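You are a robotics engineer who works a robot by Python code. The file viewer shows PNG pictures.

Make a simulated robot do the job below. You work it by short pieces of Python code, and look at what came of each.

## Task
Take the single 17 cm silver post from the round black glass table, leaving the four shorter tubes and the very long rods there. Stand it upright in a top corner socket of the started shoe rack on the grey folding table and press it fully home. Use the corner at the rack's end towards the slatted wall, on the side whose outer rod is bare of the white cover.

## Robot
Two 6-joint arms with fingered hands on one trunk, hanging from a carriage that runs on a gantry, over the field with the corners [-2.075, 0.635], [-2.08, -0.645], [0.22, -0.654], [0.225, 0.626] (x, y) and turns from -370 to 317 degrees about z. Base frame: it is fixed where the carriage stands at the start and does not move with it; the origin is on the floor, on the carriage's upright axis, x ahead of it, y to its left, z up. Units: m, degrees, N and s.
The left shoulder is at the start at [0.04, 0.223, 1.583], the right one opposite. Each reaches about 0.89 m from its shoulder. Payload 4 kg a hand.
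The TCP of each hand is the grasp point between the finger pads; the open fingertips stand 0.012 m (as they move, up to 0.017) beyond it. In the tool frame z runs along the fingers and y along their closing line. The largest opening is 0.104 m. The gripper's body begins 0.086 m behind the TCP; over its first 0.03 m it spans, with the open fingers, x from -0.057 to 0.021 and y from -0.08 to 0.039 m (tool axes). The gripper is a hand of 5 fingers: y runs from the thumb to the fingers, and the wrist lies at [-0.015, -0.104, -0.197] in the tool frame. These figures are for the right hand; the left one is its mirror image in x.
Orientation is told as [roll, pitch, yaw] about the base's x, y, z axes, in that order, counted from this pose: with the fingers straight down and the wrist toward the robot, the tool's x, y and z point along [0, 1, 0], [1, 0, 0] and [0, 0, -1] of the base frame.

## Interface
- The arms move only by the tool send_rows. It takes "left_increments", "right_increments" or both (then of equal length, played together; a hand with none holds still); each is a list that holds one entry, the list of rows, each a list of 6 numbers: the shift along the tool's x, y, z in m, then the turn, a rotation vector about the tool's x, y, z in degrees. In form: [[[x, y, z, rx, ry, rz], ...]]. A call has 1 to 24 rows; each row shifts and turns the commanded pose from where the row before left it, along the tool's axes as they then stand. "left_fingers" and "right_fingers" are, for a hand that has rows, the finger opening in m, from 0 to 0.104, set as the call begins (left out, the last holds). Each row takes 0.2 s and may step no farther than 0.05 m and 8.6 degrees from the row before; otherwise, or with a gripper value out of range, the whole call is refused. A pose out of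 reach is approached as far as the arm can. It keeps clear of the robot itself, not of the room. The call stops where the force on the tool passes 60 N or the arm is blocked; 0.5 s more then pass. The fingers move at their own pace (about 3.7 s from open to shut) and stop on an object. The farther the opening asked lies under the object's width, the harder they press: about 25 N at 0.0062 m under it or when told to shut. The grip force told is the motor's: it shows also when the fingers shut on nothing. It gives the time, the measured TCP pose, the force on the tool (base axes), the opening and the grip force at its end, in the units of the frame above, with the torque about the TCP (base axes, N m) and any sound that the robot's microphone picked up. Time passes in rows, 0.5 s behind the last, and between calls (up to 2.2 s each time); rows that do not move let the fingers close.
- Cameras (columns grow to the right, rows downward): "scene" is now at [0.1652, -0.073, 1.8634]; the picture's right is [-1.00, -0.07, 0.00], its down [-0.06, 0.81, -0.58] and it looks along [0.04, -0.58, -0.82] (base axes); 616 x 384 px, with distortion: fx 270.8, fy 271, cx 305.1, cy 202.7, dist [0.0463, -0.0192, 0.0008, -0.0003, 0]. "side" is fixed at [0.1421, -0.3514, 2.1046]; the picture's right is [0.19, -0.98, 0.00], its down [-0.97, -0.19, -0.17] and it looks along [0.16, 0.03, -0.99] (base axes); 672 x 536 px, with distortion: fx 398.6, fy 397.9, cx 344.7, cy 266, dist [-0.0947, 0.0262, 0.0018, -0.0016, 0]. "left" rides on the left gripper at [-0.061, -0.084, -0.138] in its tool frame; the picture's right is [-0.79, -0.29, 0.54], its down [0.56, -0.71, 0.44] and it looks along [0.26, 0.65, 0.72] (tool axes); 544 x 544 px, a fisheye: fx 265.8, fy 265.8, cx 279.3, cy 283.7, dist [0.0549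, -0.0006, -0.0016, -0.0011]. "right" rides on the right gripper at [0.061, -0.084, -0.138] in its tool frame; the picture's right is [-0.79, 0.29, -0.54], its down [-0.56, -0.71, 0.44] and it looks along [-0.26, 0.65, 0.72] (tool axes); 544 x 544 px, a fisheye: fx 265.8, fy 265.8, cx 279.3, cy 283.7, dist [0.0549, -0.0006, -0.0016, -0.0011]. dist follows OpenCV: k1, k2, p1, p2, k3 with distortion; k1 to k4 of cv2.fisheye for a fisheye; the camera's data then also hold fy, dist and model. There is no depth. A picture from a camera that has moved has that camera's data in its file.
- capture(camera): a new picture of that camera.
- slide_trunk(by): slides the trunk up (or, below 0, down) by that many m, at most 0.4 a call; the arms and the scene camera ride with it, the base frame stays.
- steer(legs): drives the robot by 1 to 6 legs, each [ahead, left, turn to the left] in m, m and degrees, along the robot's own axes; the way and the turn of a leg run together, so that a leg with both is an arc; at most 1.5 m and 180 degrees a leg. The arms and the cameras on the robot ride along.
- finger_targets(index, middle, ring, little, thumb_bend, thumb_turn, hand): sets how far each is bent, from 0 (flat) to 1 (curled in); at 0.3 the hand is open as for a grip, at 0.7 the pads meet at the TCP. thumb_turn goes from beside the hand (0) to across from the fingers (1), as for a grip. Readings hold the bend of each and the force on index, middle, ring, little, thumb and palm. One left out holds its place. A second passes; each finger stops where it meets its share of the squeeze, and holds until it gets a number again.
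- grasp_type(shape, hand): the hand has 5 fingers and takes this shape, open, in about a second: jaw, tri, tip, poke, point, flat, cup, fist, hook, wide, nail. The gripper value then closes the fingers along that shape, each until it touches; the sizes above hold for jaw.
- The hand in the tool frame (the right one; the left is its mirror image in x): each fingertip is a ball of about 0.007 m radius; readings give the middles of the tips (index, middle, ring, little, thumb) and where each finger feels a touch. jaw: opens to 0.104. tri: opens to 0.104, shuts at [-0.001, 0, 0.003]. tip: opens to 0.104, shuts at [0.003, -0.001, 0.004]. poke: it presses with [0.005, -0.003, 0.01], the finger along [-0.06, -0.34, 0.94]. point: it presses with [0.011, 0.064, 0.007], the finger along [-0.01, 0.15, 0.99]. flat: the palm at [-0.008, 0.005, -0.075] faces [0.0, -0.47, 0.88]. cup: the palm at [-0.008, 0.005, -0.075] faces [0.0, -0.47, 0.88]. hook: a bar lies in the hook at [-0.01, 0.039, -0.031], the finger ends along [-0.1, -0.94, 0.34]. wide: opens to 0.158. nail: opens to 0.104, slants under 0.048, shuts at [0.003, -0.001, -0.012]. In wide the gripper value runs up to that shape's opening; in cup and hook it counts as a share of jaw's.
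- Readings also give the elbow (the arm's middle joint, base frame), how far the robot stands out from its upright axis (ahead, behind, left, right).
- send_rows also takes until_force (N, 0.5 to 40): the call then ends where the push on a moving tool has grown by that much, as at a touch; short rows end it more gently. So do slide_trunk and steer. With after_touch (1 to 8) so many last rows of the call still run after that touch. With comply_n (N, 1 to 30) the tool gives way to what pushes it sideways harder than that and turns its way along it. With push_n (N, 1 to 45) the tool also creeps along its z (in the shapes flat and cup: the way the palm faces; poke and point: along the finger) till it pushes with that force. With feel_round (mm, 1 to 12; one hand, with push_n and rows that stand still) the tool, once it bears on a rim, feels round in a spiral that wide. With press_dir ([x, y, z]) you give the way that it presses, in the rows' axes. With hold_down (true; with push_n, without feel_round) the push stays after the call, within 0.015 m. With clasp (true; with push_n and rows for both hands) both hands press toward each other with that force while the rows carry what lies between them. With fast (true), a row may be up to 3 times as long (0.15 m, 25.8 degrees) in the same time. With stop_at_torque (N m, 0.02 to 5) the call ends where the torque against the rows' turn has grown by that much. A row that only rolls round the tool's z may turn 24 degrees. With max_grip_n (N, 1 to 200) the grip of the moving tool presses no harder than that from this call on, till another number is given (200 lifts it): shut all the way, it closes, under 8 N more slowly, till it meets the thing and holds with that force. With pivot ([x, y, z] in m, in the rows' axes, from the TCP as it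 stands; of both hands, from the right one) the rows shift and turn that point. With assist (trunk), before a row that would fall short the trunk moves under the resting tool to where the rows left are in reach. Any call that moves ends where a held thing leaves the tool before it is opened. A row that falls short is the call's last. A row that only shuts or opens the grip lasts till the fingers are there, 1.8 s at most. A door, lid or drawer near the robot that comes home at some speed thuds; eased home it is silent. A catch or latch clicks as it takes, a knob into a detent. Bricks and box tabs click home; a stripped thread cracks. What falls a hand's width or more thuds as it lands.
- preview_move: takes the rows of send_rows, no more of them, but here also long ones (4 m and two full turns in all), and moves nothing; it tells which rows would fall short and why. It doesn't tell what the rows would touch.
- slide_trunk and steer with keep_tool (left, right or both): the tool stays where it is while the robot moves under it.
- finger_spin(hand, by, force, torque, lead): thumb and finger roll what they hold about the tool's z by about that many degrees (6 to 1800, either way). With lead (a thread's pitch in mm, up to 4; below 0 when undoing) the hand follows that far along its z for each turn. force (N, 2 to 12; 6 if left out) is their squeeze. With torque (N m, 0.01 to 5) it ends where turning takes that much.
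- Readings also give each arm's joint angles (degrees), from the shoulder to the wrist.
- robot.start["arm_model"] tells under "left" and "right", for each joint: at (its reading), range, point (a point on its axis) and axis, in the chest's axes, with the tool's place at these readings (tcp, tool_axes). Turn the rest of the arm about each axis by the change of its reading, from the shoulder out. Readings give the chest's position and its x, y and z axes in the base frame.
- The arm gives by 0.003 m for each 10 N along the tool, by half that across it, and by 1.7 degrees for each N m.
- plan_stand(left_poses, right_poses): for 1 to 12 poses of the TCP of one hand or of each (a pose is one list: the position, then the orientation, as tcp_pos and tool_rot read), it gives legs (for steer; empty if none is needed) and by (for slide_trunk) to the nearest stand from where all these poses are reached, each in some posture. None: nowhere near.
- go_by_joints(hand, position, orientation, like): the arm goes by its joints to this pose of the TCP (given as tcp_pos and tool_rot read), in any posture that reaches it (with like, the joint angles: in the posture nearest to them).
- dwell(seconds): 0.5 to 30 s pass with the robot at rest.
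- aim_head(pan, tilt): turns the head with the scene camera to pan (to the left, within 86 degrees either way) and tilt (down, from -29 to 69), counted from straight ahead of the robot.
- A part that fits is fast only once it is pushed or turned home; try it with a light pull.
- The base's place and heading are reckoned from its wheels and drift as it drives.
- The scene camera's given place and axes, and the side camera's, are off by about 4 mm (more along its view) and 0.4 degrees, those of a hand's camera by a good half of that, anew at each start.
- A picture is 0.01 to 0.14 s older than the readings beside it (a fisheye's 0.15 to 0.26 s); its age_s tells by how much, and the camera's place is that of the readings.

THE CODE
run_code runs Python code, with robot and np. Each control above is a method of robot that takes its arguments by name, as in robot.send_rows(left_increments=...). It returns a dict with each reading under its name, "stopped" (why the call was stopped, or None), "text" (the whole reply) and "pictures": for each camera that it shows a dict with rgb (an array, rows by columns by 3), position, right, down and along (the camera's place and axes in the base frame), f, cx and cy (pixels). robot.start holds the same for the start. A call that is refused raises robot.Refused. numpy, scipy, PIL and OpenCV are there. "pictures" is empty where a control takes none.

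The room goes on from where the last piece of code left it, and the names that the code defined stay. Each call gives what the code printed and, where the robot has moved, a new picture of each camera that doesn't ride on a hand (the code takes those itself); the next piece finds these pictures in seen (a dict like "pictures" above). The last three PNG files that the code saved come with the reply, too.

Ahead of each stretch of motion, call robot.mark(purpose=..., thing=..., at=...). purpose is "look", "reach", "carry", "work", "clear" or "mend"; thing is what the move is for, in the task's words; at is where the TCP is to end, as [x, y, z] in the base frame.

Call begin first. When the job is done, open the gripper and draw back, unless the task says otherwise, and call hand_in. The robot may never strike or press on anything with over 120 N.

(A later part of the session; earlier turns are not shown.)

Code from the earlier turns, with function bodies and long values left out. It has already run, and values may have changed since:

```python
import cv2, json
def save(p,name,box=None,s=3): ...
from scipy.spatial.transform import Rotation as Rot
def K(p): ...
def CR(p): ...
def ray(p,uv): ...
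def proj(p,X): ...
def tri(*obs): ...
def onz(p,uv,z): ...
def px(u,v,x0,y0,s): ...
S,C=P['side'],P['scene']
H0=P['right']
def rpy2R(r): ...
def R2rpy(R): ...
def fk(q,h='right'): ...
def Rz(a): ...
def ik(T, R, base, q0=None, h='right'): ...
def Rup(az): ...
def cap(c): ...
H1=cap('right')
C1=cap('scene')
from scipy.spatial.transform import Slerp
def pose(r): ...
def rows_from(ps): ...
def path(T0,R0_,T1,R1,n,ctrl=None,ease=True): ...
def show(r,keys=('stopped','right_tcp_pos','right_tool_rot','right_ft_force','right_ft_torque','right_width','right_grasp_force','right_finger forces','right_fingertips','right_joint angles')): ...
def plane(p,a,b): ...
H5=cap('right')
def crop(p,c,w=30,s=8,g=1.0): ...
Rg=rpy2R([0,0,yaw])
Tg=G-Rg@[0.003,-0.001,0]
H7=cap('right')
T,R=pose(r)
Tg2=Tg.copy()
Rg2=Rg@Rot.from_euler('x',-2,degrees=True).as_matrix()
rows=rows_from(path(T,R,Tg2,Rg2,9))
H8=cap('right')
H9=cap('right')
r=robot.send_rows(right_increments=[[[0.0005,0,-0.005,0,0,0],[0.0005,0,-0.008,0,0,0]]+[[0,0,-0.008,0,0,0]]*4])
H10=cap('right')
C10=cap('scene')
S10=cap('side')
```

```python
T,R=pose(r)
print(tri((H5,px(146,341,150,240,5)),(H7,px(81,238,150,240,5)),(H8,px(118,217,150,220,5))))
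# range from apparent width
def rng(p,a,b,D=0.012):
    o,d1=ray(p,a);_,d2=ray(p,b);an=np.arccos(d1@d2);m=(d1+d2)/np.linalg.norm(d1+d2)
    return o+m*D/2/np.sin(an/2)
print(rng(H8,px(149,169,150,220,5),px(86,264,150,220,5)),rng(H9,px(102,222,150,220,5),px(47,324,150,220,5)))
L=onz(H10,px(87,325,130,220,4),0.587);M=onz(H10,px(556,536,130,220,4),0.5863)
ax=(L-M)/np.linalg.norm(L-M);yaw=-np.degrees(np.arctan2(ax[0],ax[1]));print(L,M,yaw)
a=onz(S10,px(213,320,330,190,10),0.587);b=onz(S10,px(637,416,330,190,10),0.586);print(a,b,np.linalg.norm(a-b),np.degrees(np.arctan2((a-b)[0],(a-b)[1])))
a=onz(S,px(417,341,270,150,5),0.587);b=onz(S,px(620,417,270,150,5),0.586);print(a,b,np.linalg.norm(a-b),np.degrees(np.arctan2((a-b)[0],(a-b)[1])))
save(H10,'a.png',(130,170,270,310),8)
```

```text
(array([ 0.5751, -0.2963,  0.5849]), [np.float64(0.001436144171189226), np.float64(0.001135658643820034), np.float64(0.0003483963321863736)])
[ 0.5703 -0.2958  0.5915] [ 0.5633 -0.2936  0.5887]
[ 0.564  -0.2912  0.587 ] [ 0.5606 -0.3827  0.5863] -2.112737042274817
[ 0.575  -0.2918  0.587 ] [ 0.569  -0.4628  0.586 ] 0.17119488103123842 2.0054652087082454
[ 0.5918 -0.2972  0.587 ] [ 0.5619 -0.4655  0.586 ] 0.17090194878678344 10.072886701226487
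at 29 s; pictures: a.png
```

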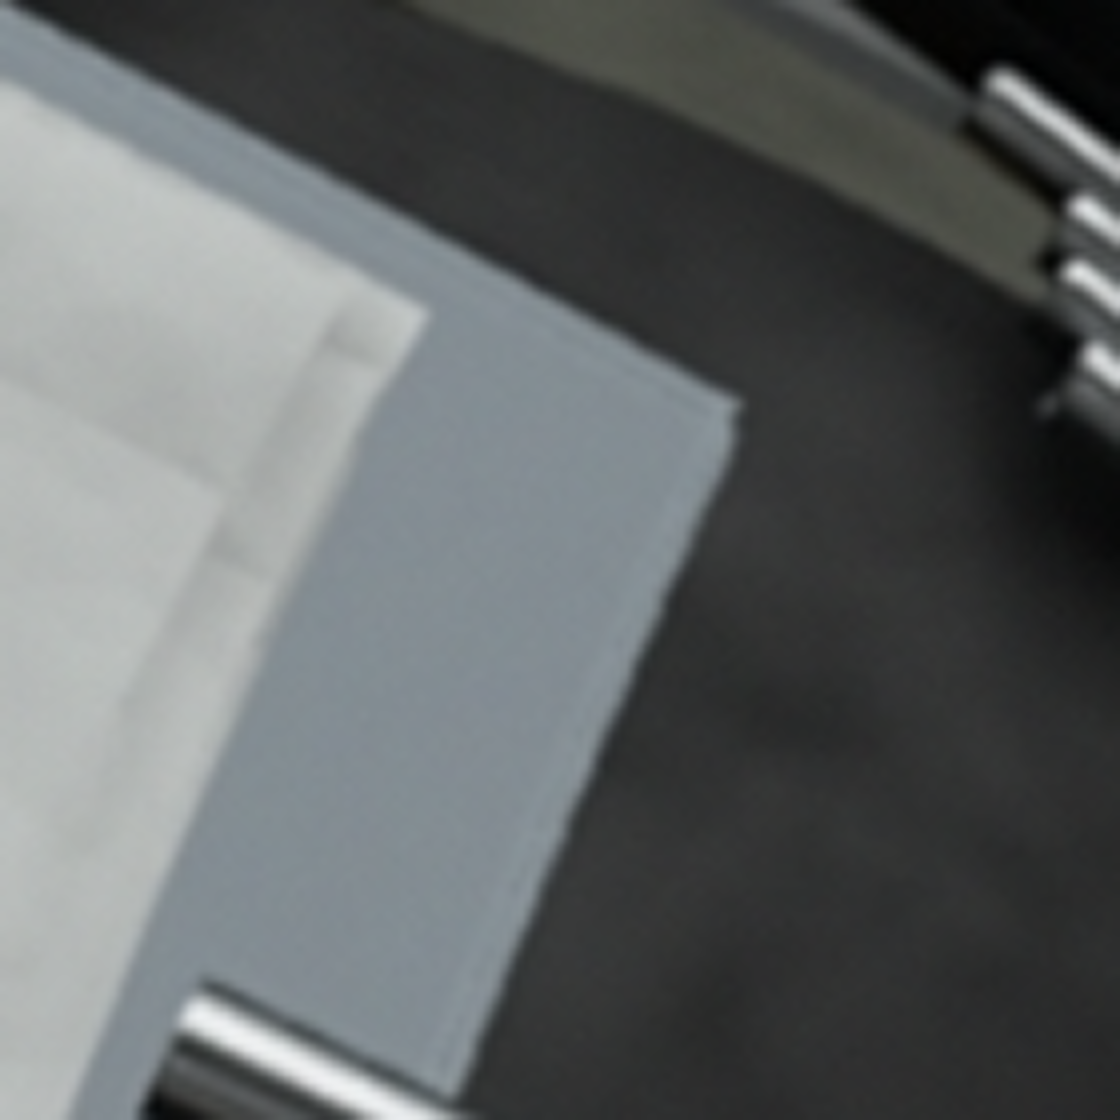

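```python
G=L-0.079*ax
Rg=rpy2R([0,0,yaw])@Rot.from_euler('x',-3,degrees=True).as_matrix()
Tg=G-Rg@[0,-0.001,0];Tg[2]=0.606
robot.mark(purpose="mend",thing="17 cm silver post",at=[float(Tg[0]),float(Tg[1]),0.591])
r=robot.grasp_type(shape="tri",hand="right")
T,R=pose(r)
Tg2=Tg.copy();Tg2[2]=0.587
ps=path(T,R,Tg,Rg,12,ease=False)+path(Tg,Rg,Tg2,Rg,7,ease=False)[1:]
r=robot.send_rows(right_increments=[rows_from(ps)],right_fingers=0.024,until_force=3,max_grip_n=8);show(r)
H11=cap('right');save(H11,'a.png',(130,220,410,440),4)
```

```text
time_s: 34.0
right_tcp_pos: [0.5627, -0.3704, 0.5936]
right_tool_rot: [-0.4, -3.0, -2.2]
right_ft_force: [-0.7, -0.1, 0.4]
right_ft_torque: [-0.02, -0.01, 0.0]
right_width: 0.0249
right_grasp_force: 0.0
right_shape: tri
right_bend: [0.61, 0.61, 0.95, 0.96, 0.6, 1.0]
right_finger forces: [0.0, 0.0, 0.1, 0.1, 0.0, 0.1]
right_fingertips: [[0.008, 0.0187, 0.0033], [-0.0093, 0.0183, 0.0042], [-0.0253, -0.007, -0.0567], [-0.0411, -0.0099, -0.0608], [0.0002, -0.0201, 0.002]]
right_joint angles: [14.4, 11.0, 0.0, 66.3, 12.5, -41.1, -3.3]
right_elbow: [0.1507, -0.2891, 0.8631]
right joints allow a turn about the tool's z of: [100.0, -60.0]
trunk travel left (down, up): [-0.356, 0.444]
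robot x, y, heading: [0.0033, -0.0, 0.2]
stands out: [0.668, 0.094, 0.487, 0.433]
chest position: [-0.0012, -0.001, 1.1835]
chest axes: [[1.0, 0.0, 0.0], [0.0, 1.0, 0.0], [0.0, 0.0, 1.0]]
head pan, tilt: [-40.0, 54.0]
stopped in row 19 (right hand): the force on the tool changed by as much as was asked; the commanded pose now lies on the row's line, as far along as the tool got
at 34 s; pictures: scene, side, a.png
```

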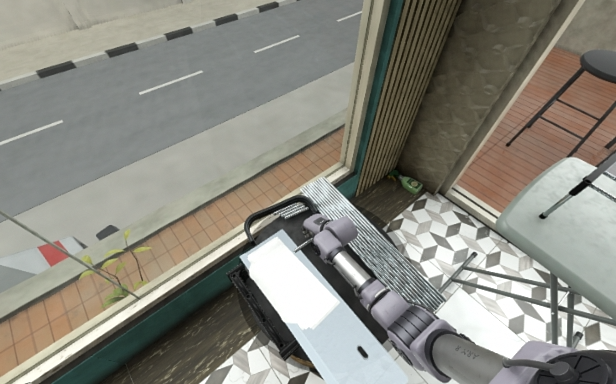

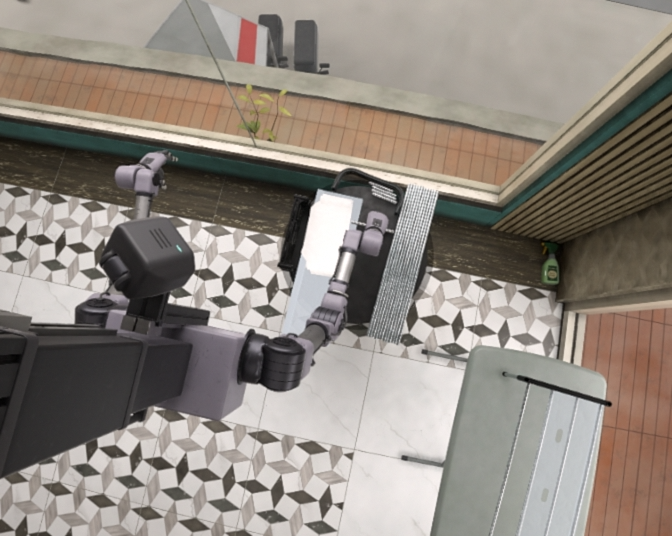

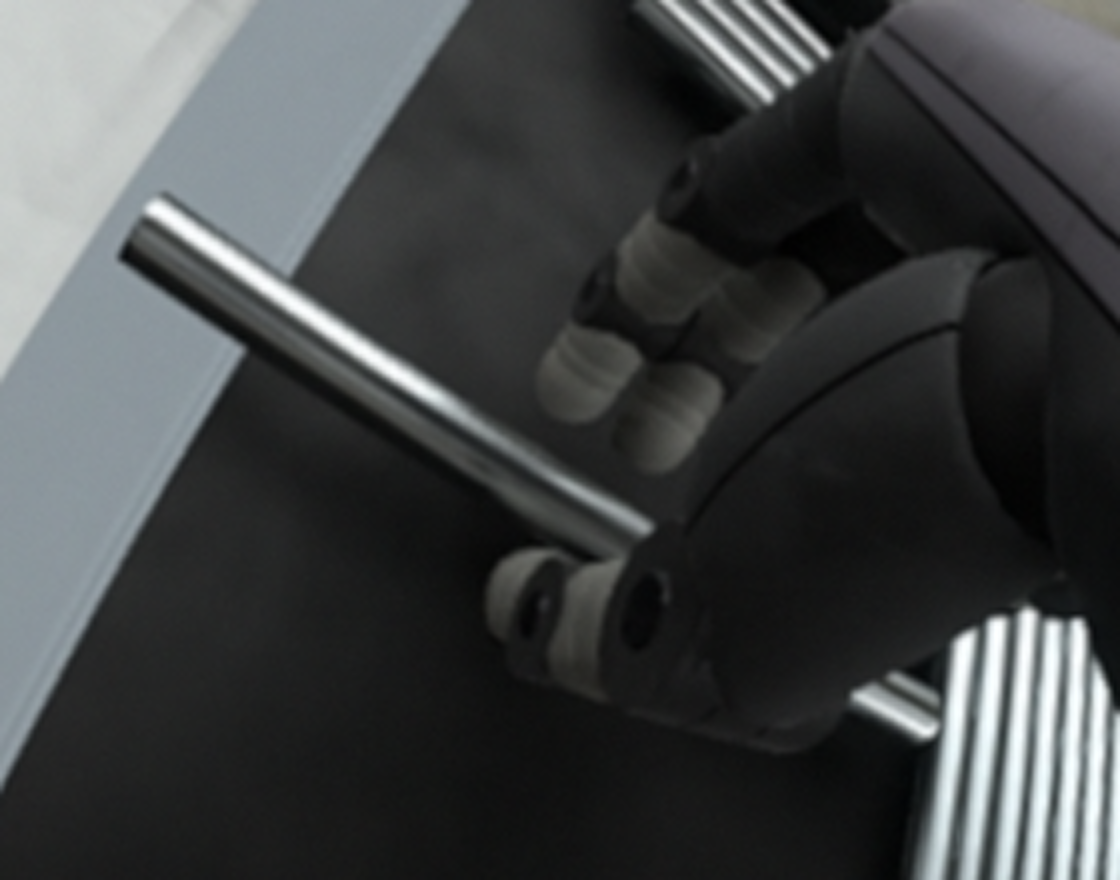

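```python
def brief(r):
    for k in ('stopped','right_tcp_pos','right_tool_rot','right_ft_force','right_mean force','right_ft_torque','right_width','right_grasp_force','right_bend','right_finger forces','right_fingertips','right_touch','right_joint angles'):
        if k in r: print(k,r[k])
    print([l for l in r['text'].split('\n') if not l.startswith(('left_','right_','chest','head','stands','trunk','time_s'))])
r=robot.send_rows(right_increments=[[[0]*6]*4],push_n=7);brief(r)
```

```text
stopped None
right_tcp_pos [0.5636, -0.3703, 0.5921]
right_tool_rot [-0.3, -2.9, -2.2]
right_ft_force [-0.9, 0.6, 5.0]
right_mean force [-1.48, 0.79, 6.37]
right_ft_torque [0.05, 0.17, 0.02]
right_width 0.025
right_grasp_force 0.1
right_bend [0.61, 0.61, 0.95, 0.96, 0.6, 1.0]
right_finger forces [0.0, 0.0, 0.1, 0.0, 6.4, 0.0]
right_fingertips [[0.008, 0.0187, 0.0033], [-0.0093, 0.0183, 0.0042], [-0.0253, -0.007, -0.0567], [-0.0411, -0.0099, -0.0608], [0.0002, -0.0201, 0.002]]
right_touch [None, None, None, None, [0.0037, -0.0222, 0.0122]]
right_joint angles [14.6, 11.0, 0.0, 66.0, 12.5, -41.2, -3.3]
["right joints allow a turn about the tool's z of: [100.0, -60.0]", 'robot x, y, heading: [0.0033, -0.0, 0.2]']
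at 35 s; pictures: scene, side
```

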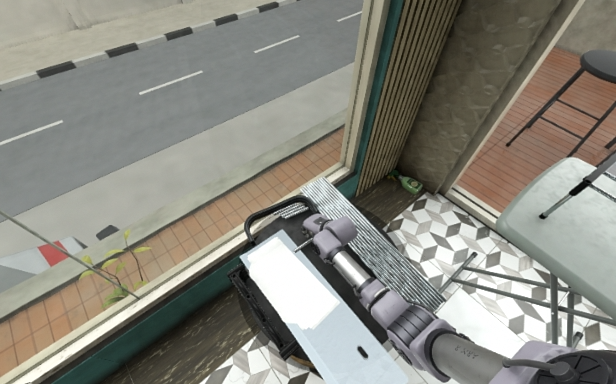

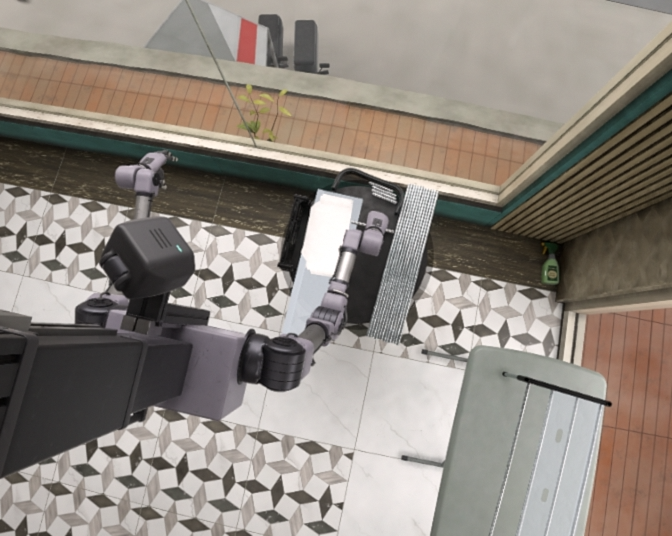

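```python
r=robot.send_rows(right_increments=[[[0,-0.0003,0,1,0,0]]*3+[[0]*6]*1],push_n=5);brief(r)
r=robot.send_rows(right_increments=[[[0]*6]*6],right_fingers=0.0,push_n=4,max_grip_n=7);brief(r)
H12=cap('right');save(H12,'a.png',(130,220,410,440),4)
```

```text
stopped None
right_tcp_pos [0.5624, -0.3701, 0.5917]
right_tool_rot [0.0, 0.0, -2.2]
right_ft_force [-0.5, -0.6, 3.6]
right_ft_torque [-0.03, 0.04, -0.02]
right_width 0.024
right_grasp_force 0.0
right_bend [0.61, 0.61, 0.95, 0.96, 0.61, 1.0]
right_finger forces [0.0, 0.0, 0.1, 0.0, 3.4, 0.1]
right_fingertips [[0.008, 0.0187, 0.0033], [-0.0093, 0.0183, 0.0042], [-0.0253, -0.007, -0.0567], [-0.0411, -0.0099, -0.0608], [0.0004, -0.0191, 0.003]]
right_touch [None, None, None, None, [0.0029, -0.0212, 0.012]]
right_joint angles [16.2, 10.9, 0.0, 64.6, 12.6, -44.3, -3.5]
["right joints allow a turn about the tool's z of: [90.0, -50.0]", 'robot x, y, heading: [0.0033, -0.0, 0.2]']
stopped None
right_tcp_pos [0.5622, -0.3705, 0.5917]
right_tool_rot [0.0, -0.1, -2.2]
right_ft_force [-1.0, 0.1, 5.0]
right_mean force [-0.61, 0.02, 3.36]
right_ft_torque [-0.01, 0.11, 0.01]
right_width 0.0082
right_grasp_force 6.9
right_bend [0.69, 0.69, 1.0, 1.0, 0.65, 1.0]
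right_finger forces [3.9, 3.1, 0.1, 0.0, 10.5, 0.1]
right_fingertips [[0.006, 0.0096, 0.0047], [-0.0105, 0.0094, 0.0032], [-0.0276, -0.0053, -0.0651], [-0.0431, -0.0065, -0.0701], [-0.0002, -0.0131, 0.0031]]
right_touch [[0.0071, 0.0049, 0.0046], [-0.0095, 0.0037, 0.0046], None, None, [0.0008, -0.0112, 0.0067]]
right_joint angles [16.2, 11.0, 0.0, 64.6, 12.7, -44.2, -3.5]
["right joints allow a turn about the tool's z of: [90.0, -50.0]", 'robot x, y, heading: [0.0033, -0.0, 0.2]']
at 39 s; pictures: scene, side, a.png
```

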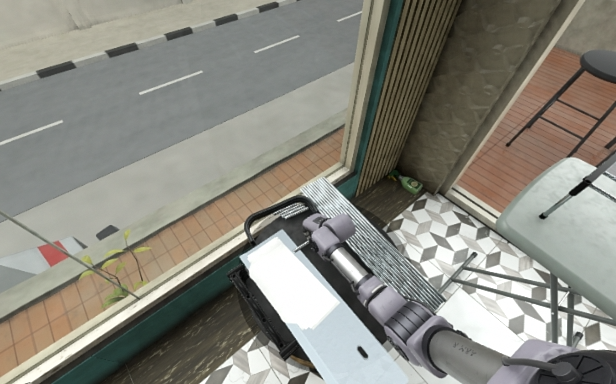

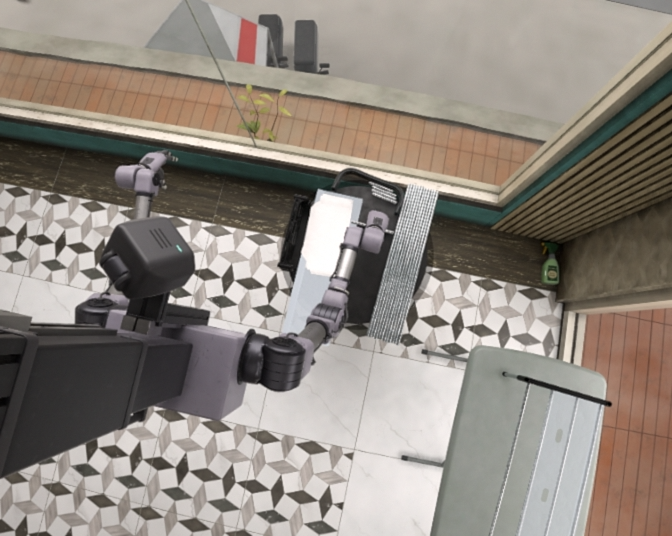

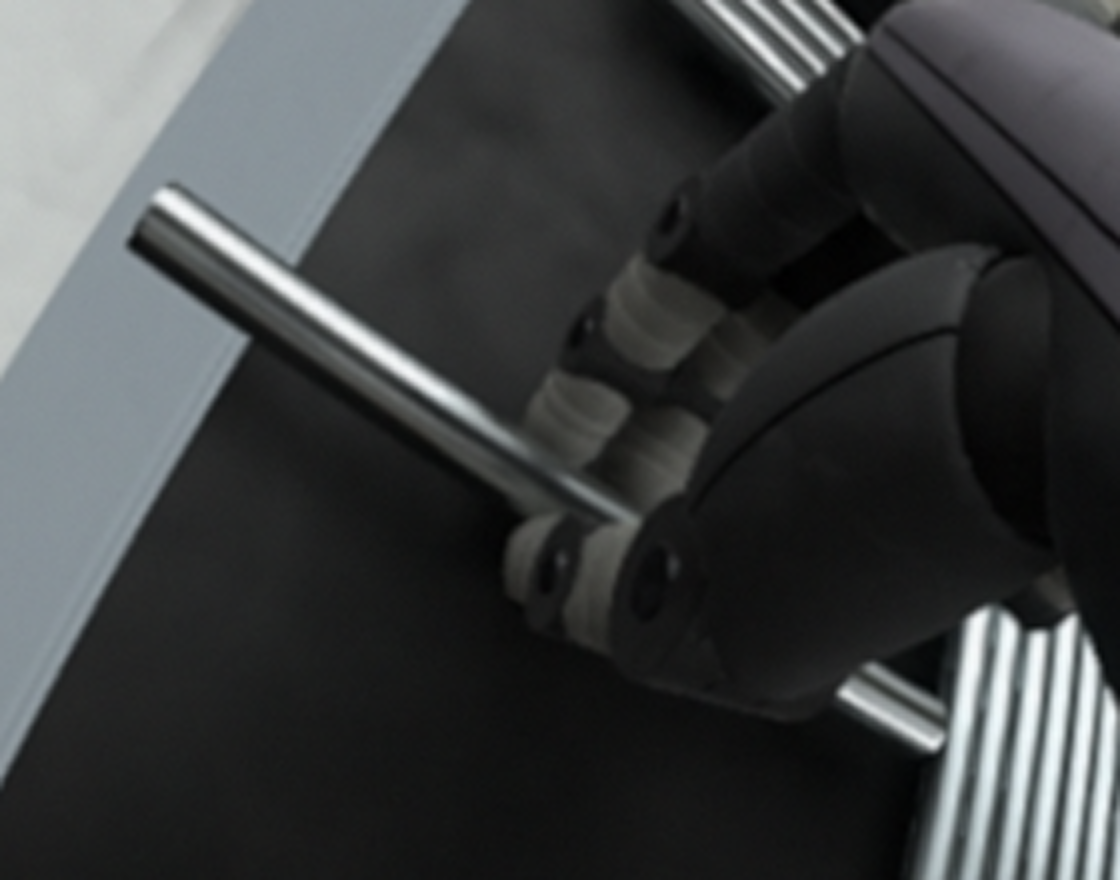

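```python
robot.mark(purpose="carry",thing="17 cm silver post",at=[0.108,-0.908,1.02])
r=robot.send_rows(right_increments=[[[0,0,-0.003,0,0,0],[0,0,-0.005,0,0,0],[0,0,-0.006,0,0,0],[0,0,-0.005,0,0,0]]]);brief(r)
H13=cap('right');save(H13,'a.png',(130,220,410,440),4)
```

```text
stopped None
right_tcp_pos [0.5627, -0.3718, 0.6085]
right_tool_rot [0.0, -0.1, -2.1]
right_ft_force [-0.1, -0.1, 0.0]
right_ft_torque [0.02, -0.02, 0.0]
right_width 0.0082
right_grasp_force 6.9
right_bend [0.69, 0.69, 1.0, 1.0, 0.66, 1.0]
right_finger forces [3.2, 3.1, 0.0, 0.0, 6.2, 0.1]
right_fingertips [[0.006, 0.0096, 0.0047], [-0.0105, 0.0094, 0.0032], [-0.0271, -0.0054, -0.0661], [-0.0431, -0.0068, -0.0715], [-0.0012, -0.0138, 0.0035]]
right_touch [[0.0068, 0.0043, 0.0038], [-0.0099, 0.0041, 0.0034], None, None, [-0.0011, -0.008, 0.0036]]
right_joint angles [15.3, 11.4, 0.0, 68.9, 12.5, -47.6, -2.5]
["right joints allow a turn about the tool's z of: [100.0, -60.0]", 'robot x, y, heading: [0.0033, -0.0, 0.2]']
at 40 s; pictures: scene, side, a.png
```

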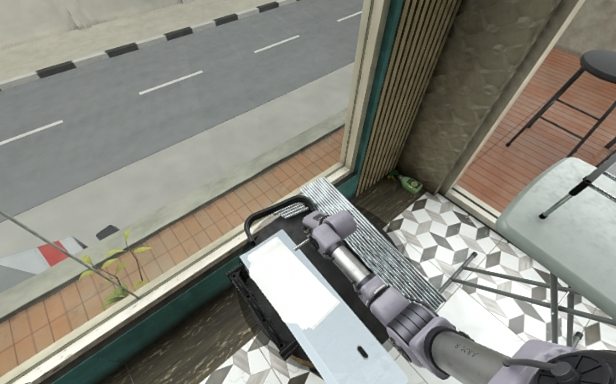

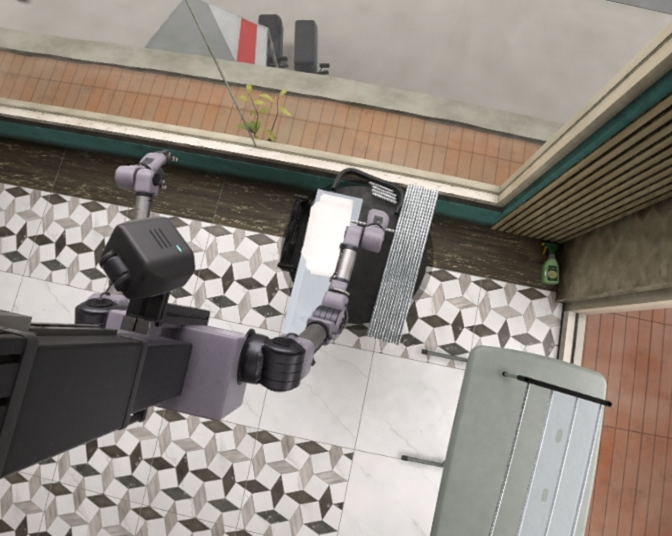

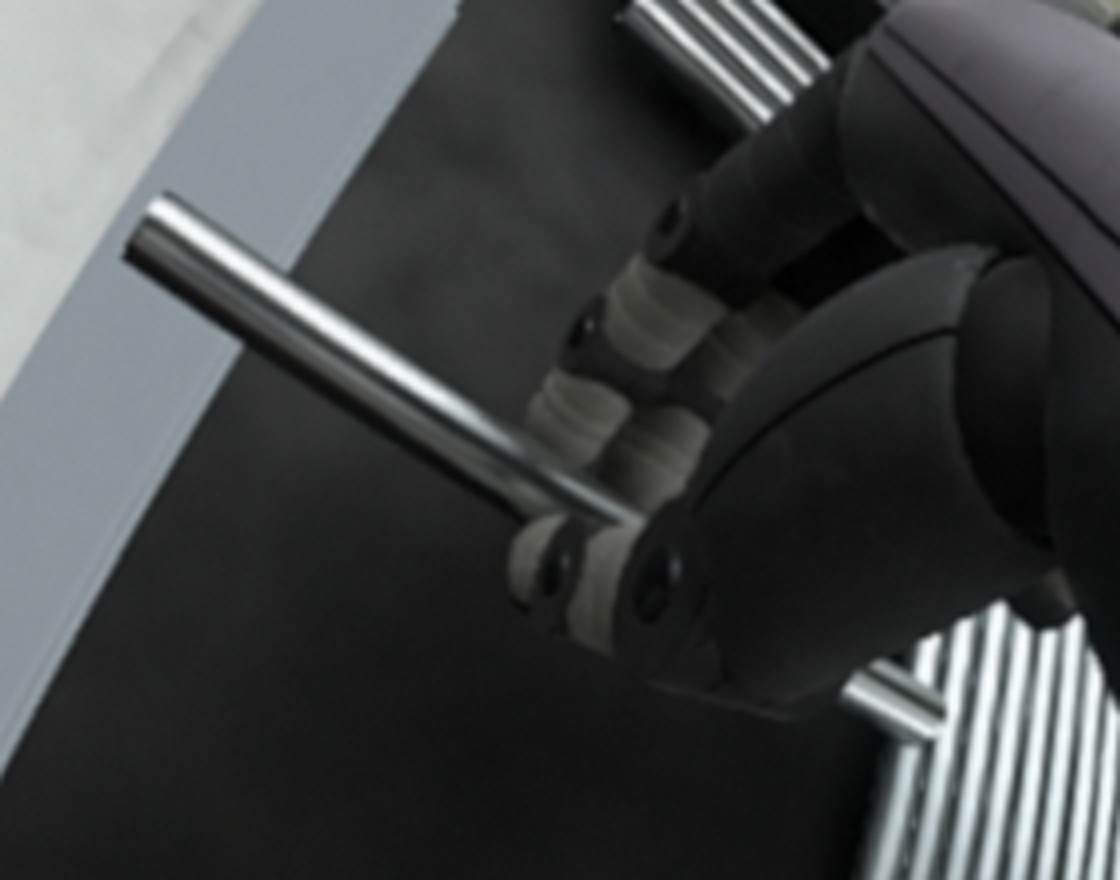

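```python
r=robot.dwell(seconds=2.5);brief(r)
H14=cap('right')
a=H13['rgb'][220:440,130:410].astype(np.float32);b=H14['rgb'][220:440,130:410].astype(np.float32)
b*=a.mean()/b.mean()
save((128+3*(b-a)).clip(0,255).astype(np.uint8),'a.png',None,4)
def shift(p,q,c,w=14):
    g=lambda z:cv2.cvtColor(z['rgb'],cv2.COLOR_RGB2GRAY)[c[1]-w:c[1]+w,c[0]-w:c[0]+w].astype(np.float32)
    return cv2.findTransformECC(g(p),g(q),np.eye(2,3,dtype=np.float32),cv2.MOTION_TRANSLATION,(3,100,1e-6),None,1)[1][:,2]
print(shift(H13,H14,(172,281),12),shift(H13,H14,(357,397),11))
```

```text
stopped None
right_tcp_pos [0.563, -0.3719, 0.6086]
right_tool_rot [0.0, -0.1, -2.1]
right_ft_force [0.4, 0.3, -0.1]
right_mean force [0.05, -0.06, -0.08]
right_ft_torque [0.03, -0.01, 0.01]
right_width 0.0082
right_grasp_force 7.2
right_bend [0.69, 0.69, 1.0, 1.0, 0.66, 1.0]
right_finger forces [3.5, 2.7, 0.0, 0.0, 6.1, 0.0]
right_fingertips [[0.006, 0.0096, 0.0047], [-0.0105, 0.0094, 0.0032], [-0.0271, -0.0054, -0.0661], [-0.0431, -0.0068, -0.0715], [-0.0011, -0.0134, 0.0028]]
right_touch [[0.0062, 0.0045, 0.0034], [-0.0098, 0.0044, 0.0039], None, None, [0.0001, -0.0072, 0.004]]
right_joint angles [15.4, 11.5, 0.0, 68.9, 12.5, -47.6, -2.5]
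['robot x, y, heading: [0.0033, -0.0, 0.2]']
[ 0.7433 -1.8861] [-2.7972  0.3938]
at 42 s; pictures: scene, side, a.png
```

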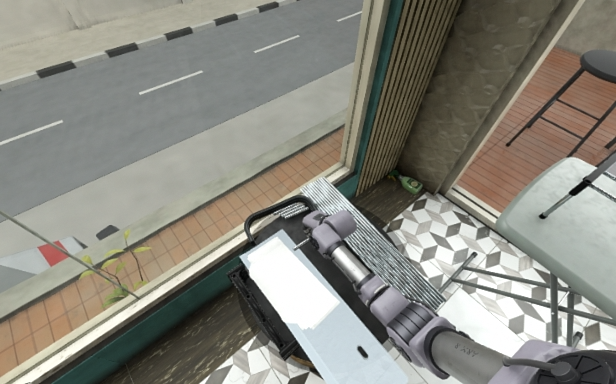

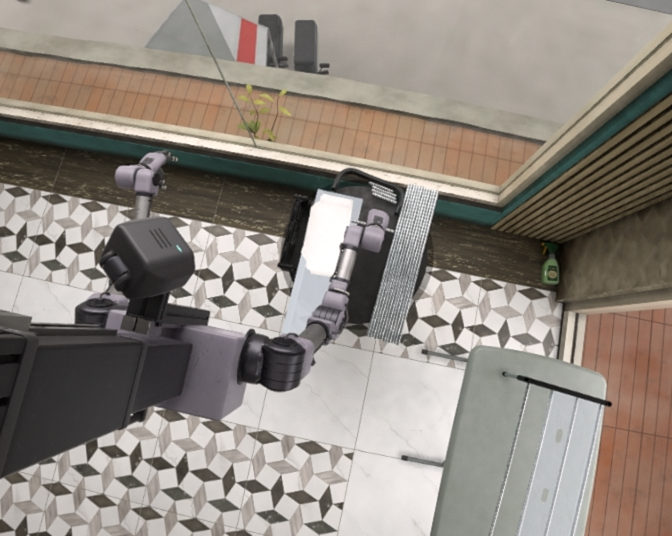

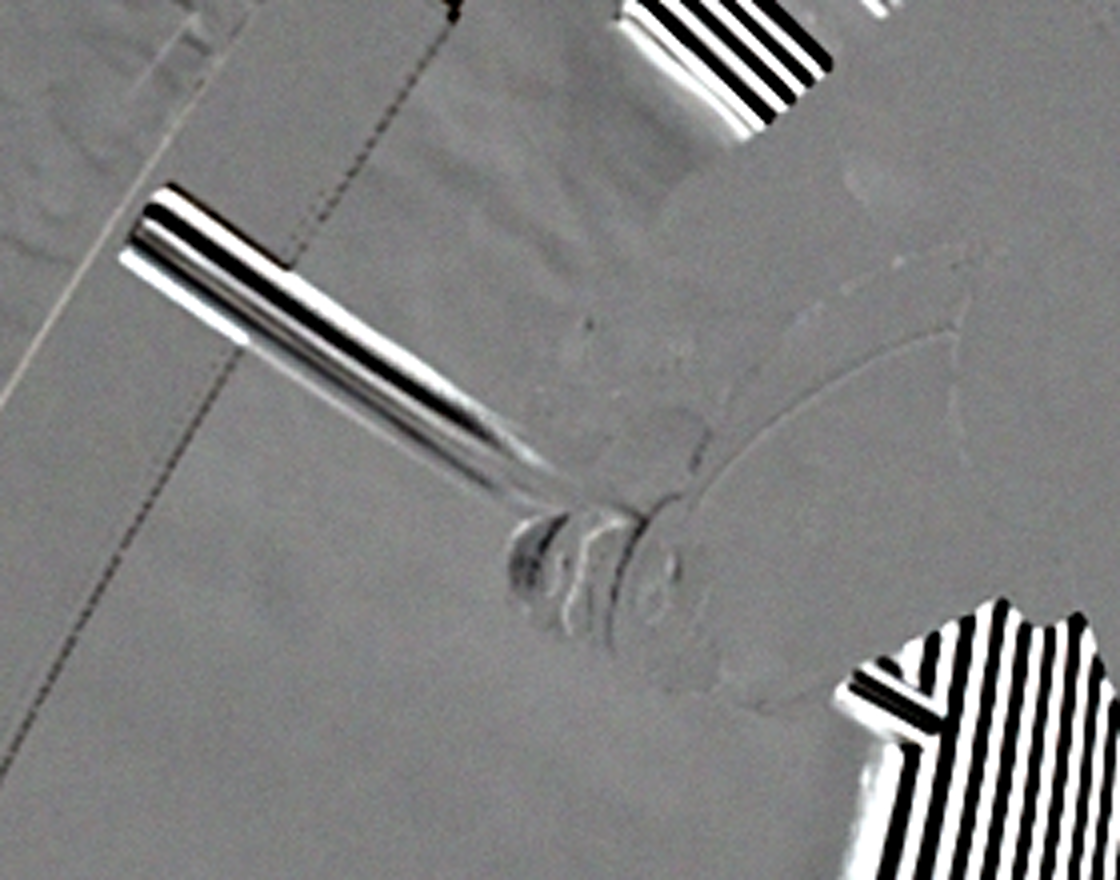

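```python
r=robot.dwell(seconds=2.5);brief(r)
H15=cap('right')
def diff(p,q,name='a.png'):
    a=p['rgb'][220:440,130:410].astype(np.float32);b=q['rgb'][220:440,130:410].astype(np.float32)
    b*=a.mean()/b.mean()
    save((128+3*(b-a)).clip(0,255).astype(np.uint8),name,None,4)
diff(H14,H15)
print(shift(H14,H15,(172,281),12),shift(H14,H15,(357,397),11))
save(H15,'b.png',(130,220,410,440),4)
```

```text
stopped None
right_tcp_pos [0.5629, -0.3719, 0.6086]
right_tool_rot [0.0, -0.1, -2.1]
right_ft_force [-0.2, 0.3, -0.4]
right_mean force [0.02, 0.11, -0.22]
right_ft_torque [-0.04, -0.01, -0.04]
right_width 0.0078
right_grasp_force 6.8
right_bend [0.69, 0.69, 1.0, 1.0, 0.66, 1.0]
right_finger forces [3.3, 2.6, 0.0, 0.0, 5.7, 0.0]
right_fingertips [[0.006, 0.0096, 0.0047], [-0.01, 0.0087, 0.0041], [-0.0271, -0.0054, -0.0661], [-0.0431, -0.0068, -0.0715], [-0.0004, -0.0129, 0.0029]]
right_touch [[0.0059, 0.004, 0.0033], [-0.0094, 0.0029, 0.004], None, None, [-0.001, -0.0088, 0.0039]]
right_joint angles [15.4, 11.5, 0.0, 68.9, 12.5, -47.6, -2.5]
['robot x, y, heading: [0.0033, -0.0, 0.2]']
[-0.0071 -0.0076] [-0.0143 -0.0091]
at 45 s; pictures: scene, side, a.png, b.png
```

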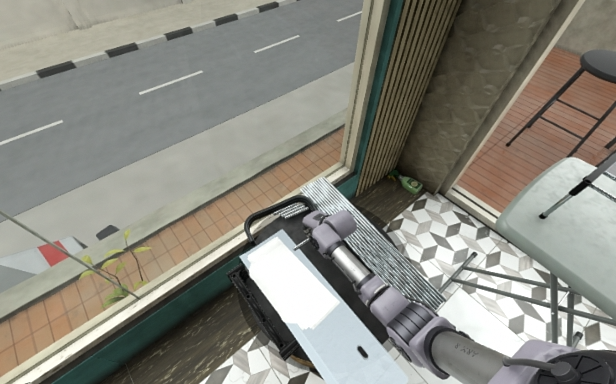

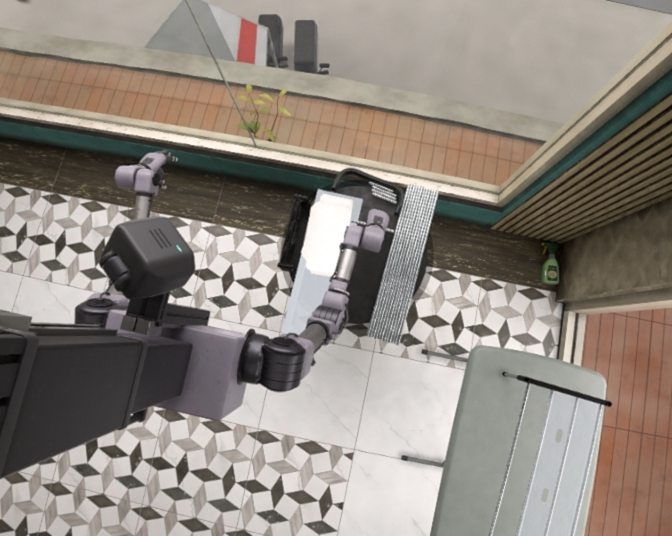

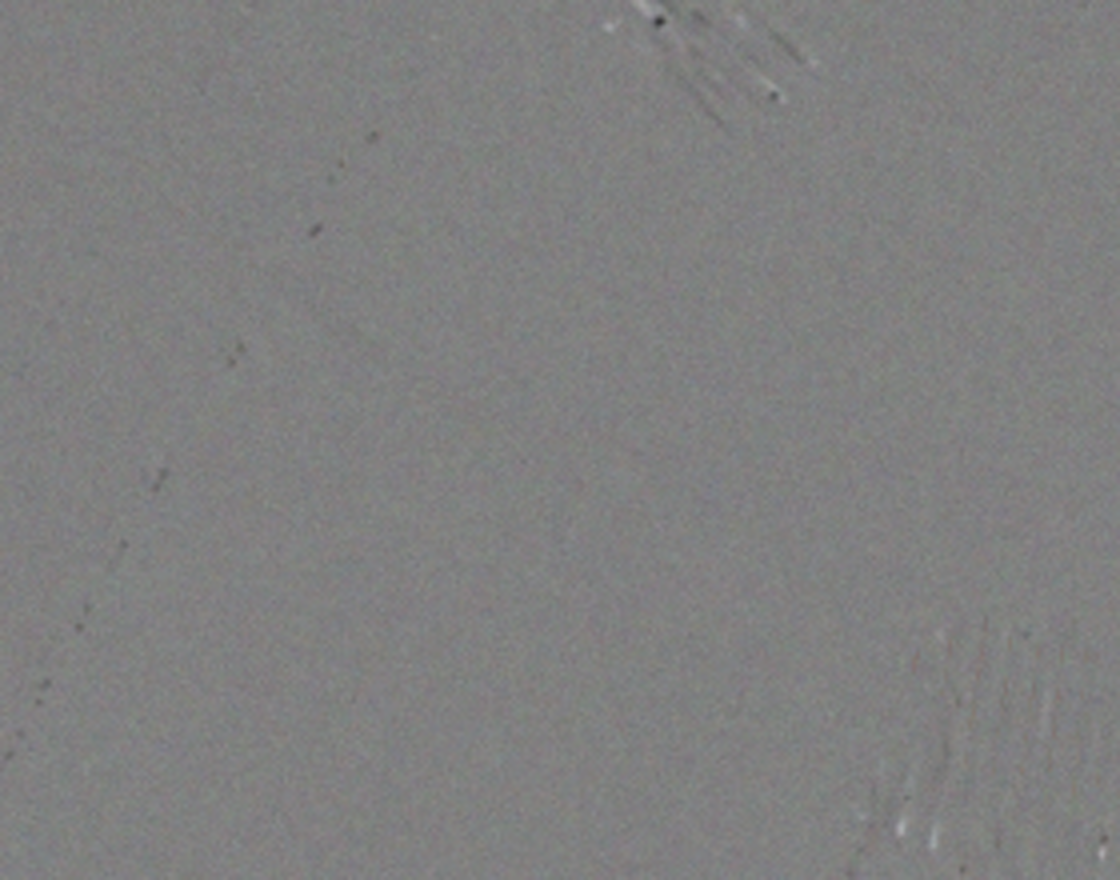

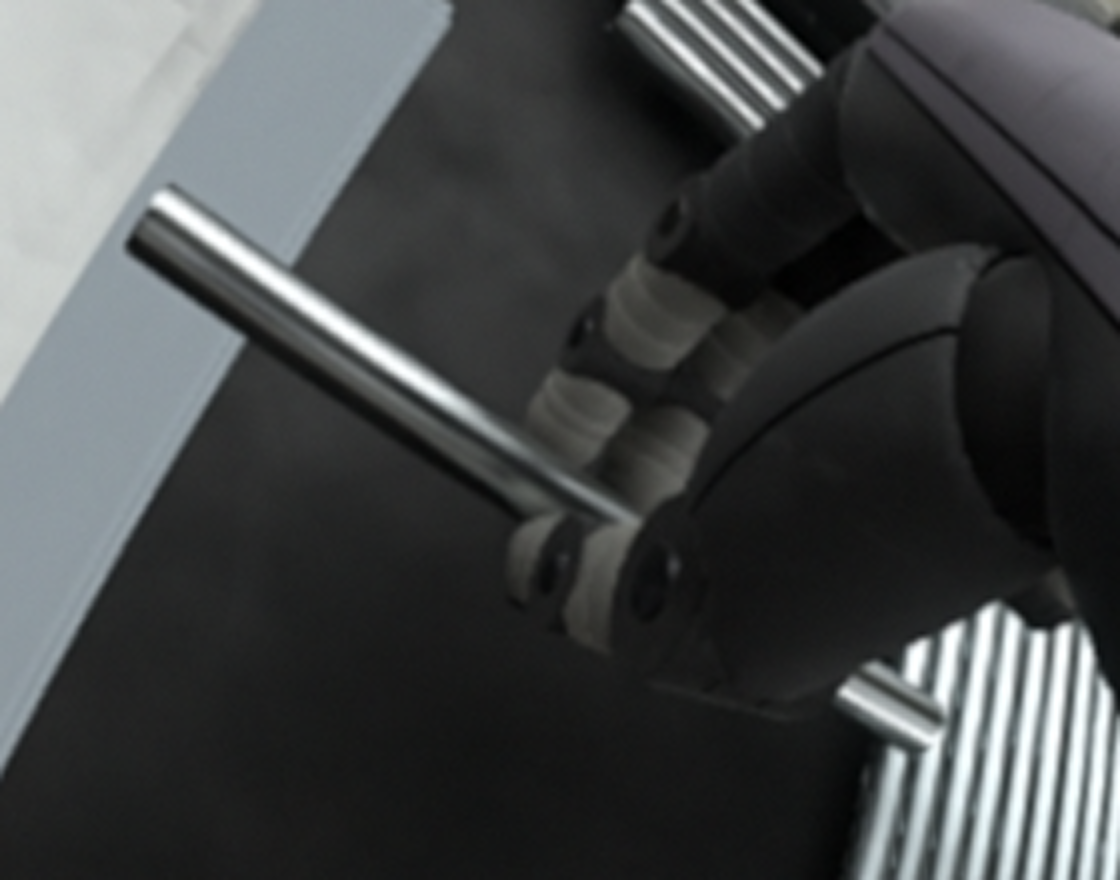

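```python
print(C1['position'],C['position'])
SK,e=tri((S,px(535,297,420,320,5)),(C1,px(622,313,526,150,10)),(C,px(762,265,140,110,4)));print(SK,e)
print('stack',tri((H0,px(272,432,0,0,2)),(H1,px(358,148,0,0,2))))
q_now=r['right_joint angles']
for b in [(0,-.3,1.303,-75),(0.03,-.28,1.303,-80),(0.05,-.28,1.303,-75),(0.05,-.26,1.303,-80)]:
  for az in [-20,-10,0]:
    for z in (1.05,0.97):
        q,e,pts=ik(np.array([SK[0],SK[1],z]),Rup(az),np.array(b),[10,0,0,90,55,-35,25]);print(b,az,z,q.round(0),round(e,4),pts[3],pts[5])
```

```text
[ 0.2164 -0.0473  1.4641] [ 0.1652 -0.073   1.8634]
[ 0.108  -0.9048  0.9166] [np.float64(0.0030600173368984214), np.float64(0.002933158278134225), np.float64(0.002486509026117905)]
stack (array([ 0.5964, -0.0696,  0.6804]), [np.float64(0.0021637481404384626), np.float64(0.0021637481404383316)])
(0, -0.3, 1.303, -75) -20 1.05 [  6. -23.   0. 107.  27. -33.  43.] 0.0 [-0.0589 -0.4234  0.9912] [-0.0416 -0.7392  1.0351]
(0, -0.3, 1.303, -75) -20 0.97 [  4. -17.   0.  97.  45. -23.  30.] 0.0 [-0.0928 -0.4233  0.9775] [-0.0416 -0.7392  0.9551]
(0, -0.3, 1.303, -75) -10 1.05 [  9. -15.   0. 106.  41. -40.  41.] 0.0 [-0.0998 -0.4537  0.9791] [-0.0681 -0.7677  1.0351]
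(0, -0.3, 1.303, -75) -10 0.97 [  7. -10.   0.  96.  58. -32.  26.] 0.0 [-0.1279 -0.4521  0.971 ] [-0.0681 -0.7677  0.9551]
(0, -0.3, 1.303, -75) 0 1.05 [ 13.  -7.   0. 103.  55. -46.  37.] 0.0 [-0.137  -0.4878  0.977 ] [-0.0892 -0.8003  1.0351]
(0, -0.3, 1.303, -75) 0 0.97 [ 12.  -4.   0.  91.  70. -40.  21.] 0.0 [-0.157  -0.4859  0.9729] [-0.0892 -0.8003  0.9551]
(0.03, -0.28, 1.303, -80) -20 1.05 [ 10. -21.   0. 103.  32. -35.  41.] 0.0 [-0.0453 -0.4223  0.9926] [-0.0416 -0.7392  1.0351]
(0.03, -0.28, 1.303, -80) -20 0.97 [  9. -16.   0.  92.  50. -26.  26.] 0.0 [-0.0767 -0.4209  0.9803] [-0.0416 -0.7392  0.9551]
(0.03, -0.28, 1.303, -80) -10 1.05 [ 14. -13.   0. 101.  46. -42.  38.] 0.0 [-0.0848 -0.4512  0.9851] [-0.0681 -0.7677  1.0351]
(0.03, -0.28, 1.303, -80) -10 0.97 [ 12.  -9.   0.  90.  63. -35.  21.] 0.0 [-0.11   -0.4494  0.9779] [-0.0681 -0.7677  0.9551]
(0.03, -0.28, 1.303, -80) 0 1.05 [ 18.  -7.   0.  96.  60. -49.  33.] 0.0 [-0.1192 -0.4836  0.9875] [-0.0892 -0.8003  1.0351]
(0.03, -0.28, 1.303, -80) 0 0.97 [ 17.  -4.   0.  84.  74. -44.  16.] 0.0 [-0.1364 -0.4829  0.9842] [-0.0892 -0.8003  0.9551]
(0.05, -0.28, 1.303, -75) -20 1.05 [  7. -13.   0. 108.  31. -33.  50.] 0.0 [-0.0631 -0.4262  0.9738] [-0.0416 -0.7392  1.0351]
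(0.05, -0.28, 1.303, -75) -20 0.97 [  5.  -9.   0.  98.  49. -23.  35.] 0.0 [-0.0896 -0.422   0.9669] [-0.0416 -0.7392  0.9551]
(0.05, -0.28, 1.303, -75) -10 1.05 [ 10.  -4.   0. 106.  47. -39.  45.] 0.0 [-0.1067 -0.4557  0.9703] [-0.0681 -0.7677  1.0351]
(0.05, -0.28, 1.303, -75) -10 0.97 [  8.  -1.   0.  95.  65. -31.  27.] 0.0 [-0.1266 -0.4513  0.967 ] [-0.0681 -0.7677  0.9551]
(0.05, -0.28, 1.303, -75) 0 1.05 [ 14.   3.   0. 102.  63. -44.  39.] 0.0 [-0.1427 -0.4884  0.9765] [-0.0892 -0.8003  1.0351]
(0.05, -0.28, 1.303, -75) 0 0.97 [ 13.   4.   0.  90.  79. -40.  20.] 0.0 [-0.1536 -0.4851  0.9752] [-0.0892 -0.8003  0.9551]
(0.05, -0.26, 1.303, -80) -20 1.05 [ 13. -16.   0. 100.  35. -34.  44.] 0.0 [-0.0498 -0.4228  0.9877] [-0.0416 -0.7392  1.0351]
(0.05, -0.26, 1.303, -80) -20 0.97 [ 11. -12.   0.  90.  53. -26.  27.] 0.0 [-0.0772 -0.4207  0.9787] [-0.0416 -0.7392  0.9551]
(0.05, -0.26, 1.303, -80) -10 1.05 [ 16.  -9.   0.  98.  50. -41.  38.] 0.0 [-0.0887 -0.4511  0.9851] [-0.0681 -0.7677  1.0351]
(0.05, -0.26, 1.303, -80) -10 0.97 [ 15.  -5.   0.  87.  67. -34.  21.] 0.0 [-0.1098 -0.4493  0.9803] [-0.0681 -0.7677  0.9551]
(0.05, -0.26, 1.303, -80) 0 1.05 [ 21.  -3.   0.  93.  64. -48.  33.] 0.0 [-0.1209 -0.4829  0.9922] [-0.0892 -0.8003  1.0351]
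(0.05, -0.26, 1.303, -80) 0 0.97 [ 20.  -0.   0.  80.  79. -44.  15.] 0.0 [-0.134  -0.4831  0.9908] [-0.0892 -0.8003  0.9551]
at 45 s; pictures: none, as the robot has not moved
```

```python
bf=np.array([0.02,-0.28]);hd=-75
Tw=np.array([SK[0]-0.005,SK[1]+0.02,1.06])
Tc=Rz(-hd)@(Tw-[bf[0],bf[1],0.12]);Rc=Rz(-hd)@Rup(-10);print(Tc)
T,R=pose(r)
n=24;sl=Slerp([0,1],Rot.from_matrix([R,Rc]));ps=[]
ctrl=np.array([0.57,-0.36,0.88])
for u in np.linspace(0,1,n+1):
    s=0.25*u+0.75*(3*u*u-2*u**3);s=min(s,1)
    ps.append(((1-s)**2*T+2*s*(1-s)*ctrl+s*s*Tc,sl(s**1.25).as_matrix()))
rows=rows_from(ps);A=np.array(rows);print(np.linalg.norm(A[:,:3],axis=1).max(),np.linalg.norm(A[:,3:],axis=1).max())
q=q_now
for p,Rr in ps[::3]:
    q,e,pts=ik(p,Rr,np.array([0,0,1.1835,0]),q);print(p,q.round(0),round(e,4),(p+Rr@[-0.092,0,0])[2].round(3))
print(robot.preview_move(right_increments=[rows])['text'])
```

```text
[ 0.6057 -0.0763  0.94  ]
0.025686186429488552 5.701125868493425
[ 0.5629 -0.3719  0.6086] [ 15.  12.   0.  69.  13. -47.  -3.] 0.0 0.609
[ 0.5639 -0.3693  0.6422] [ 14.  13.   0.  76.  16. -53.  -1.] 0.0 0.638
[ 0.5664 -0.3588  0.6993] [ 13.  17.   0.  87.  24. -60.   6.] 0.0 0.683
[ 0.5707 -0.3342  0.7651] [ 12.  22.   0.  97.  34. -64.  16.] 0.0 0.73
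[ 0.5771 -0.2921  0.8271] [ 11.  23.   0. 105.  43. -62.  29.] 0.0 0.771
[ 0.5852 -0.2344  0.8771] [ 10.  19.   0. 110.  46. -57.  40.] 0.0 0.802
[ 0.5938 -0.1695  0.9116] [ 10.   8.   0. 112.  43. -52.  46.] 0.0 0.825
[ 0.6012 -0.1112  0.9315] [  9.  -4.   0. 111.  41. -46.  46.] 0.0 0.84
[ 0.6057 -0.0763  0.94  ] [  8. -11.   0. 109.  42. -41.  44.] 0.0 0.848
every row is in reach
right fingertips at the last pose, as now bent (base frame): [[0.615, -0.075, 0.946], [0.615, -0.075, 0.93], [0.573, -0.132, 0.913], [0.569, -0.136, 0.897], [0.595, -0.066, 0.939]]
at 45 s; pictures: scene, side
```

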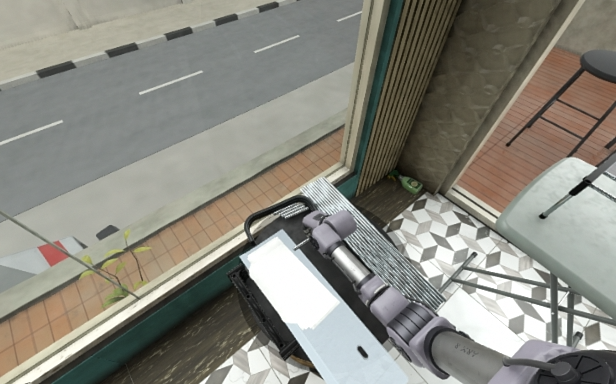

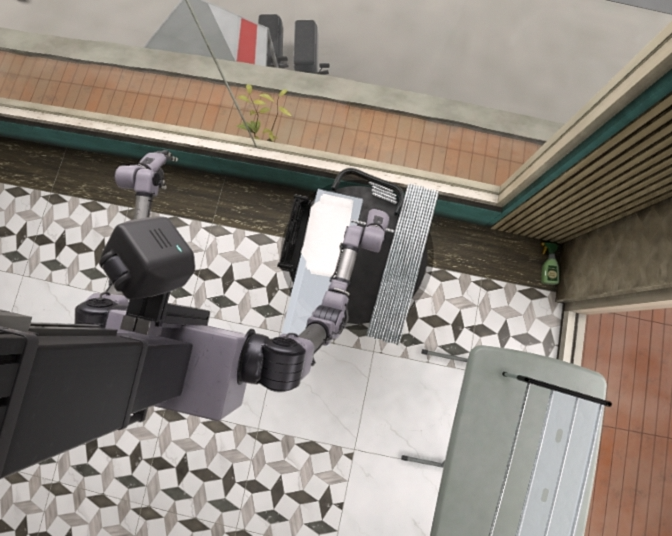

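```python
robot.mark(purpose="carry",thing="17 cm silver post",at=[float(v) for v in Tw])
r=robot.send_rows(right_increments=[rows]);brief(r)
if not r['stopped']:
    r=robot.slide_trunk(by=0.12);print(r['text'])
H16=cap('right');save(H16,'a.png',None,2)
C16=cap('scene');L16=cap('left');save(L16,'b.png',None,2)
```

```text
stopped None
right_tcp_pos [0.6045, -0.0751, 0.9393]
right_tool_rot [89.9, 0.0, -24.9]
right_ft_force [0.4, -0.5, 0.5]
right_ft_torque [-0.04, -0.05, 0.02]
right_width 0.0074
right_grasp_force 6.5
right_bend [0.69, 0.69, 1.0, 1.0, 0.66, 1.0]
right_finger forces [3.5, 3.2, 0.0, 0.0, 6.7, 0.0]
right_fingertips [[0.006, 0.0096, 0.0047], [-0.0104, 0.0086, 0.0033], [-0.0271, -0.0054, -0.0661], [-0.0431, -0.0068, -0.0715], [-0.0005, -0.0141, 0.0034]]
right_touch [[0.0057, 0.0038, 0.0043], [-0.0099, 0.0036, 0.0044], None, None, [-0.0018, -0.0076, 0.0042]]
right_joint angles [8.3, -11.1, 0.0, 109.6, 41.3, -41.4, 44.2]
["right joints allow a turn about the tool's z of: [0.0, -30.0]", 'robot x, y, heading: [0.0033, -0.0, 0.2]']
time_s: 52.2
left_tcp_pos: [0.5912, 0.4257, 0.8222]
left_tool_rot: [-0.1, 0.0, 0.0]
left_ft_force: [0.1, -0.4, 0.5]
left_ft_torque: [0.01, 0.0, 0.01]
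left_width: 0.1035
left_grasp_force: 0.2
left_shape: jaw
left_bend: [0.3, 0.3, 0.3, 0.3, 0.3, 0.98]
left_finger forces: [0.1, 0.1, 0.1, 0.0, 0.0, 0.1]
left_fingertips: [[-0.0112, 0.0584, 0.003], [0.0108, 0.0587, 0.0042], [0.0309, 0.0587, 0.0003], [0.0548, 0.0551, -0.018], [0.0004, -0.0594, 0.002]]
left_joint angles: [21.1, 20.0, 0.0, 75.5, 22.2, -60.5, -5.6]
left_elbow: [0.1861, 0.3417, 1.0131]
right_tcp_pos: [0.6043, -0.0751, 1.0585]
right_tool_rot: [89.8, -0.1, -24.8]
right_ft_force: [-0.7, -0.2, 0.2]
right_ft_torque: [0.0, 0.01, 0.0]
right_width: 0.0071
right_grasp_force: 6.9
right_shape: tri
right_bend: [0.69, 0.69, 1.0, 1.0, 0.66, 1.0]
right_finger forces: [3.6, 2.7, 0.0, 0.0, 6.0, 0.0]
right_fingertips: [[0.006, 0.0096, 0.0047], [-0.0101, 0.0098, 0.0035], [-0.0271, -0.0054, -0.0661], [-0.0431, -0.0068, -0.0715], [-0.0005, -0.0141, 0.0034]]
right_touch: [[0.0068, 0.0037, 0.0033], [-0.0098, 0.0038, 0.0041], -, -, [0.0, -0.008, 0.0044]]
right_joint angles: [8.3, -11.1, 0.0, 109.5, 41.4, -41.4, 44.2]
right_elbow: [0.1177, -0.1603, 0.9748]
trunk travel left (down, up): [-0.476, 0.324]
robot x, y, heading: [0.0033, -0.0, 0.2]
stands out: [0.668, 0.094, 0.487, 0.288]
chest position: [0.0004, -0.0005, 1.3027]
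chest axes: [[1.0, 0.0, -0.0002], [0.0, 1.0, 0.0], [0.0002, 0.0, 1.0]]
head pan, tilt: [-40.0, 54.0]
at 52 s; pictures: scene, side, a.png, b.png
```

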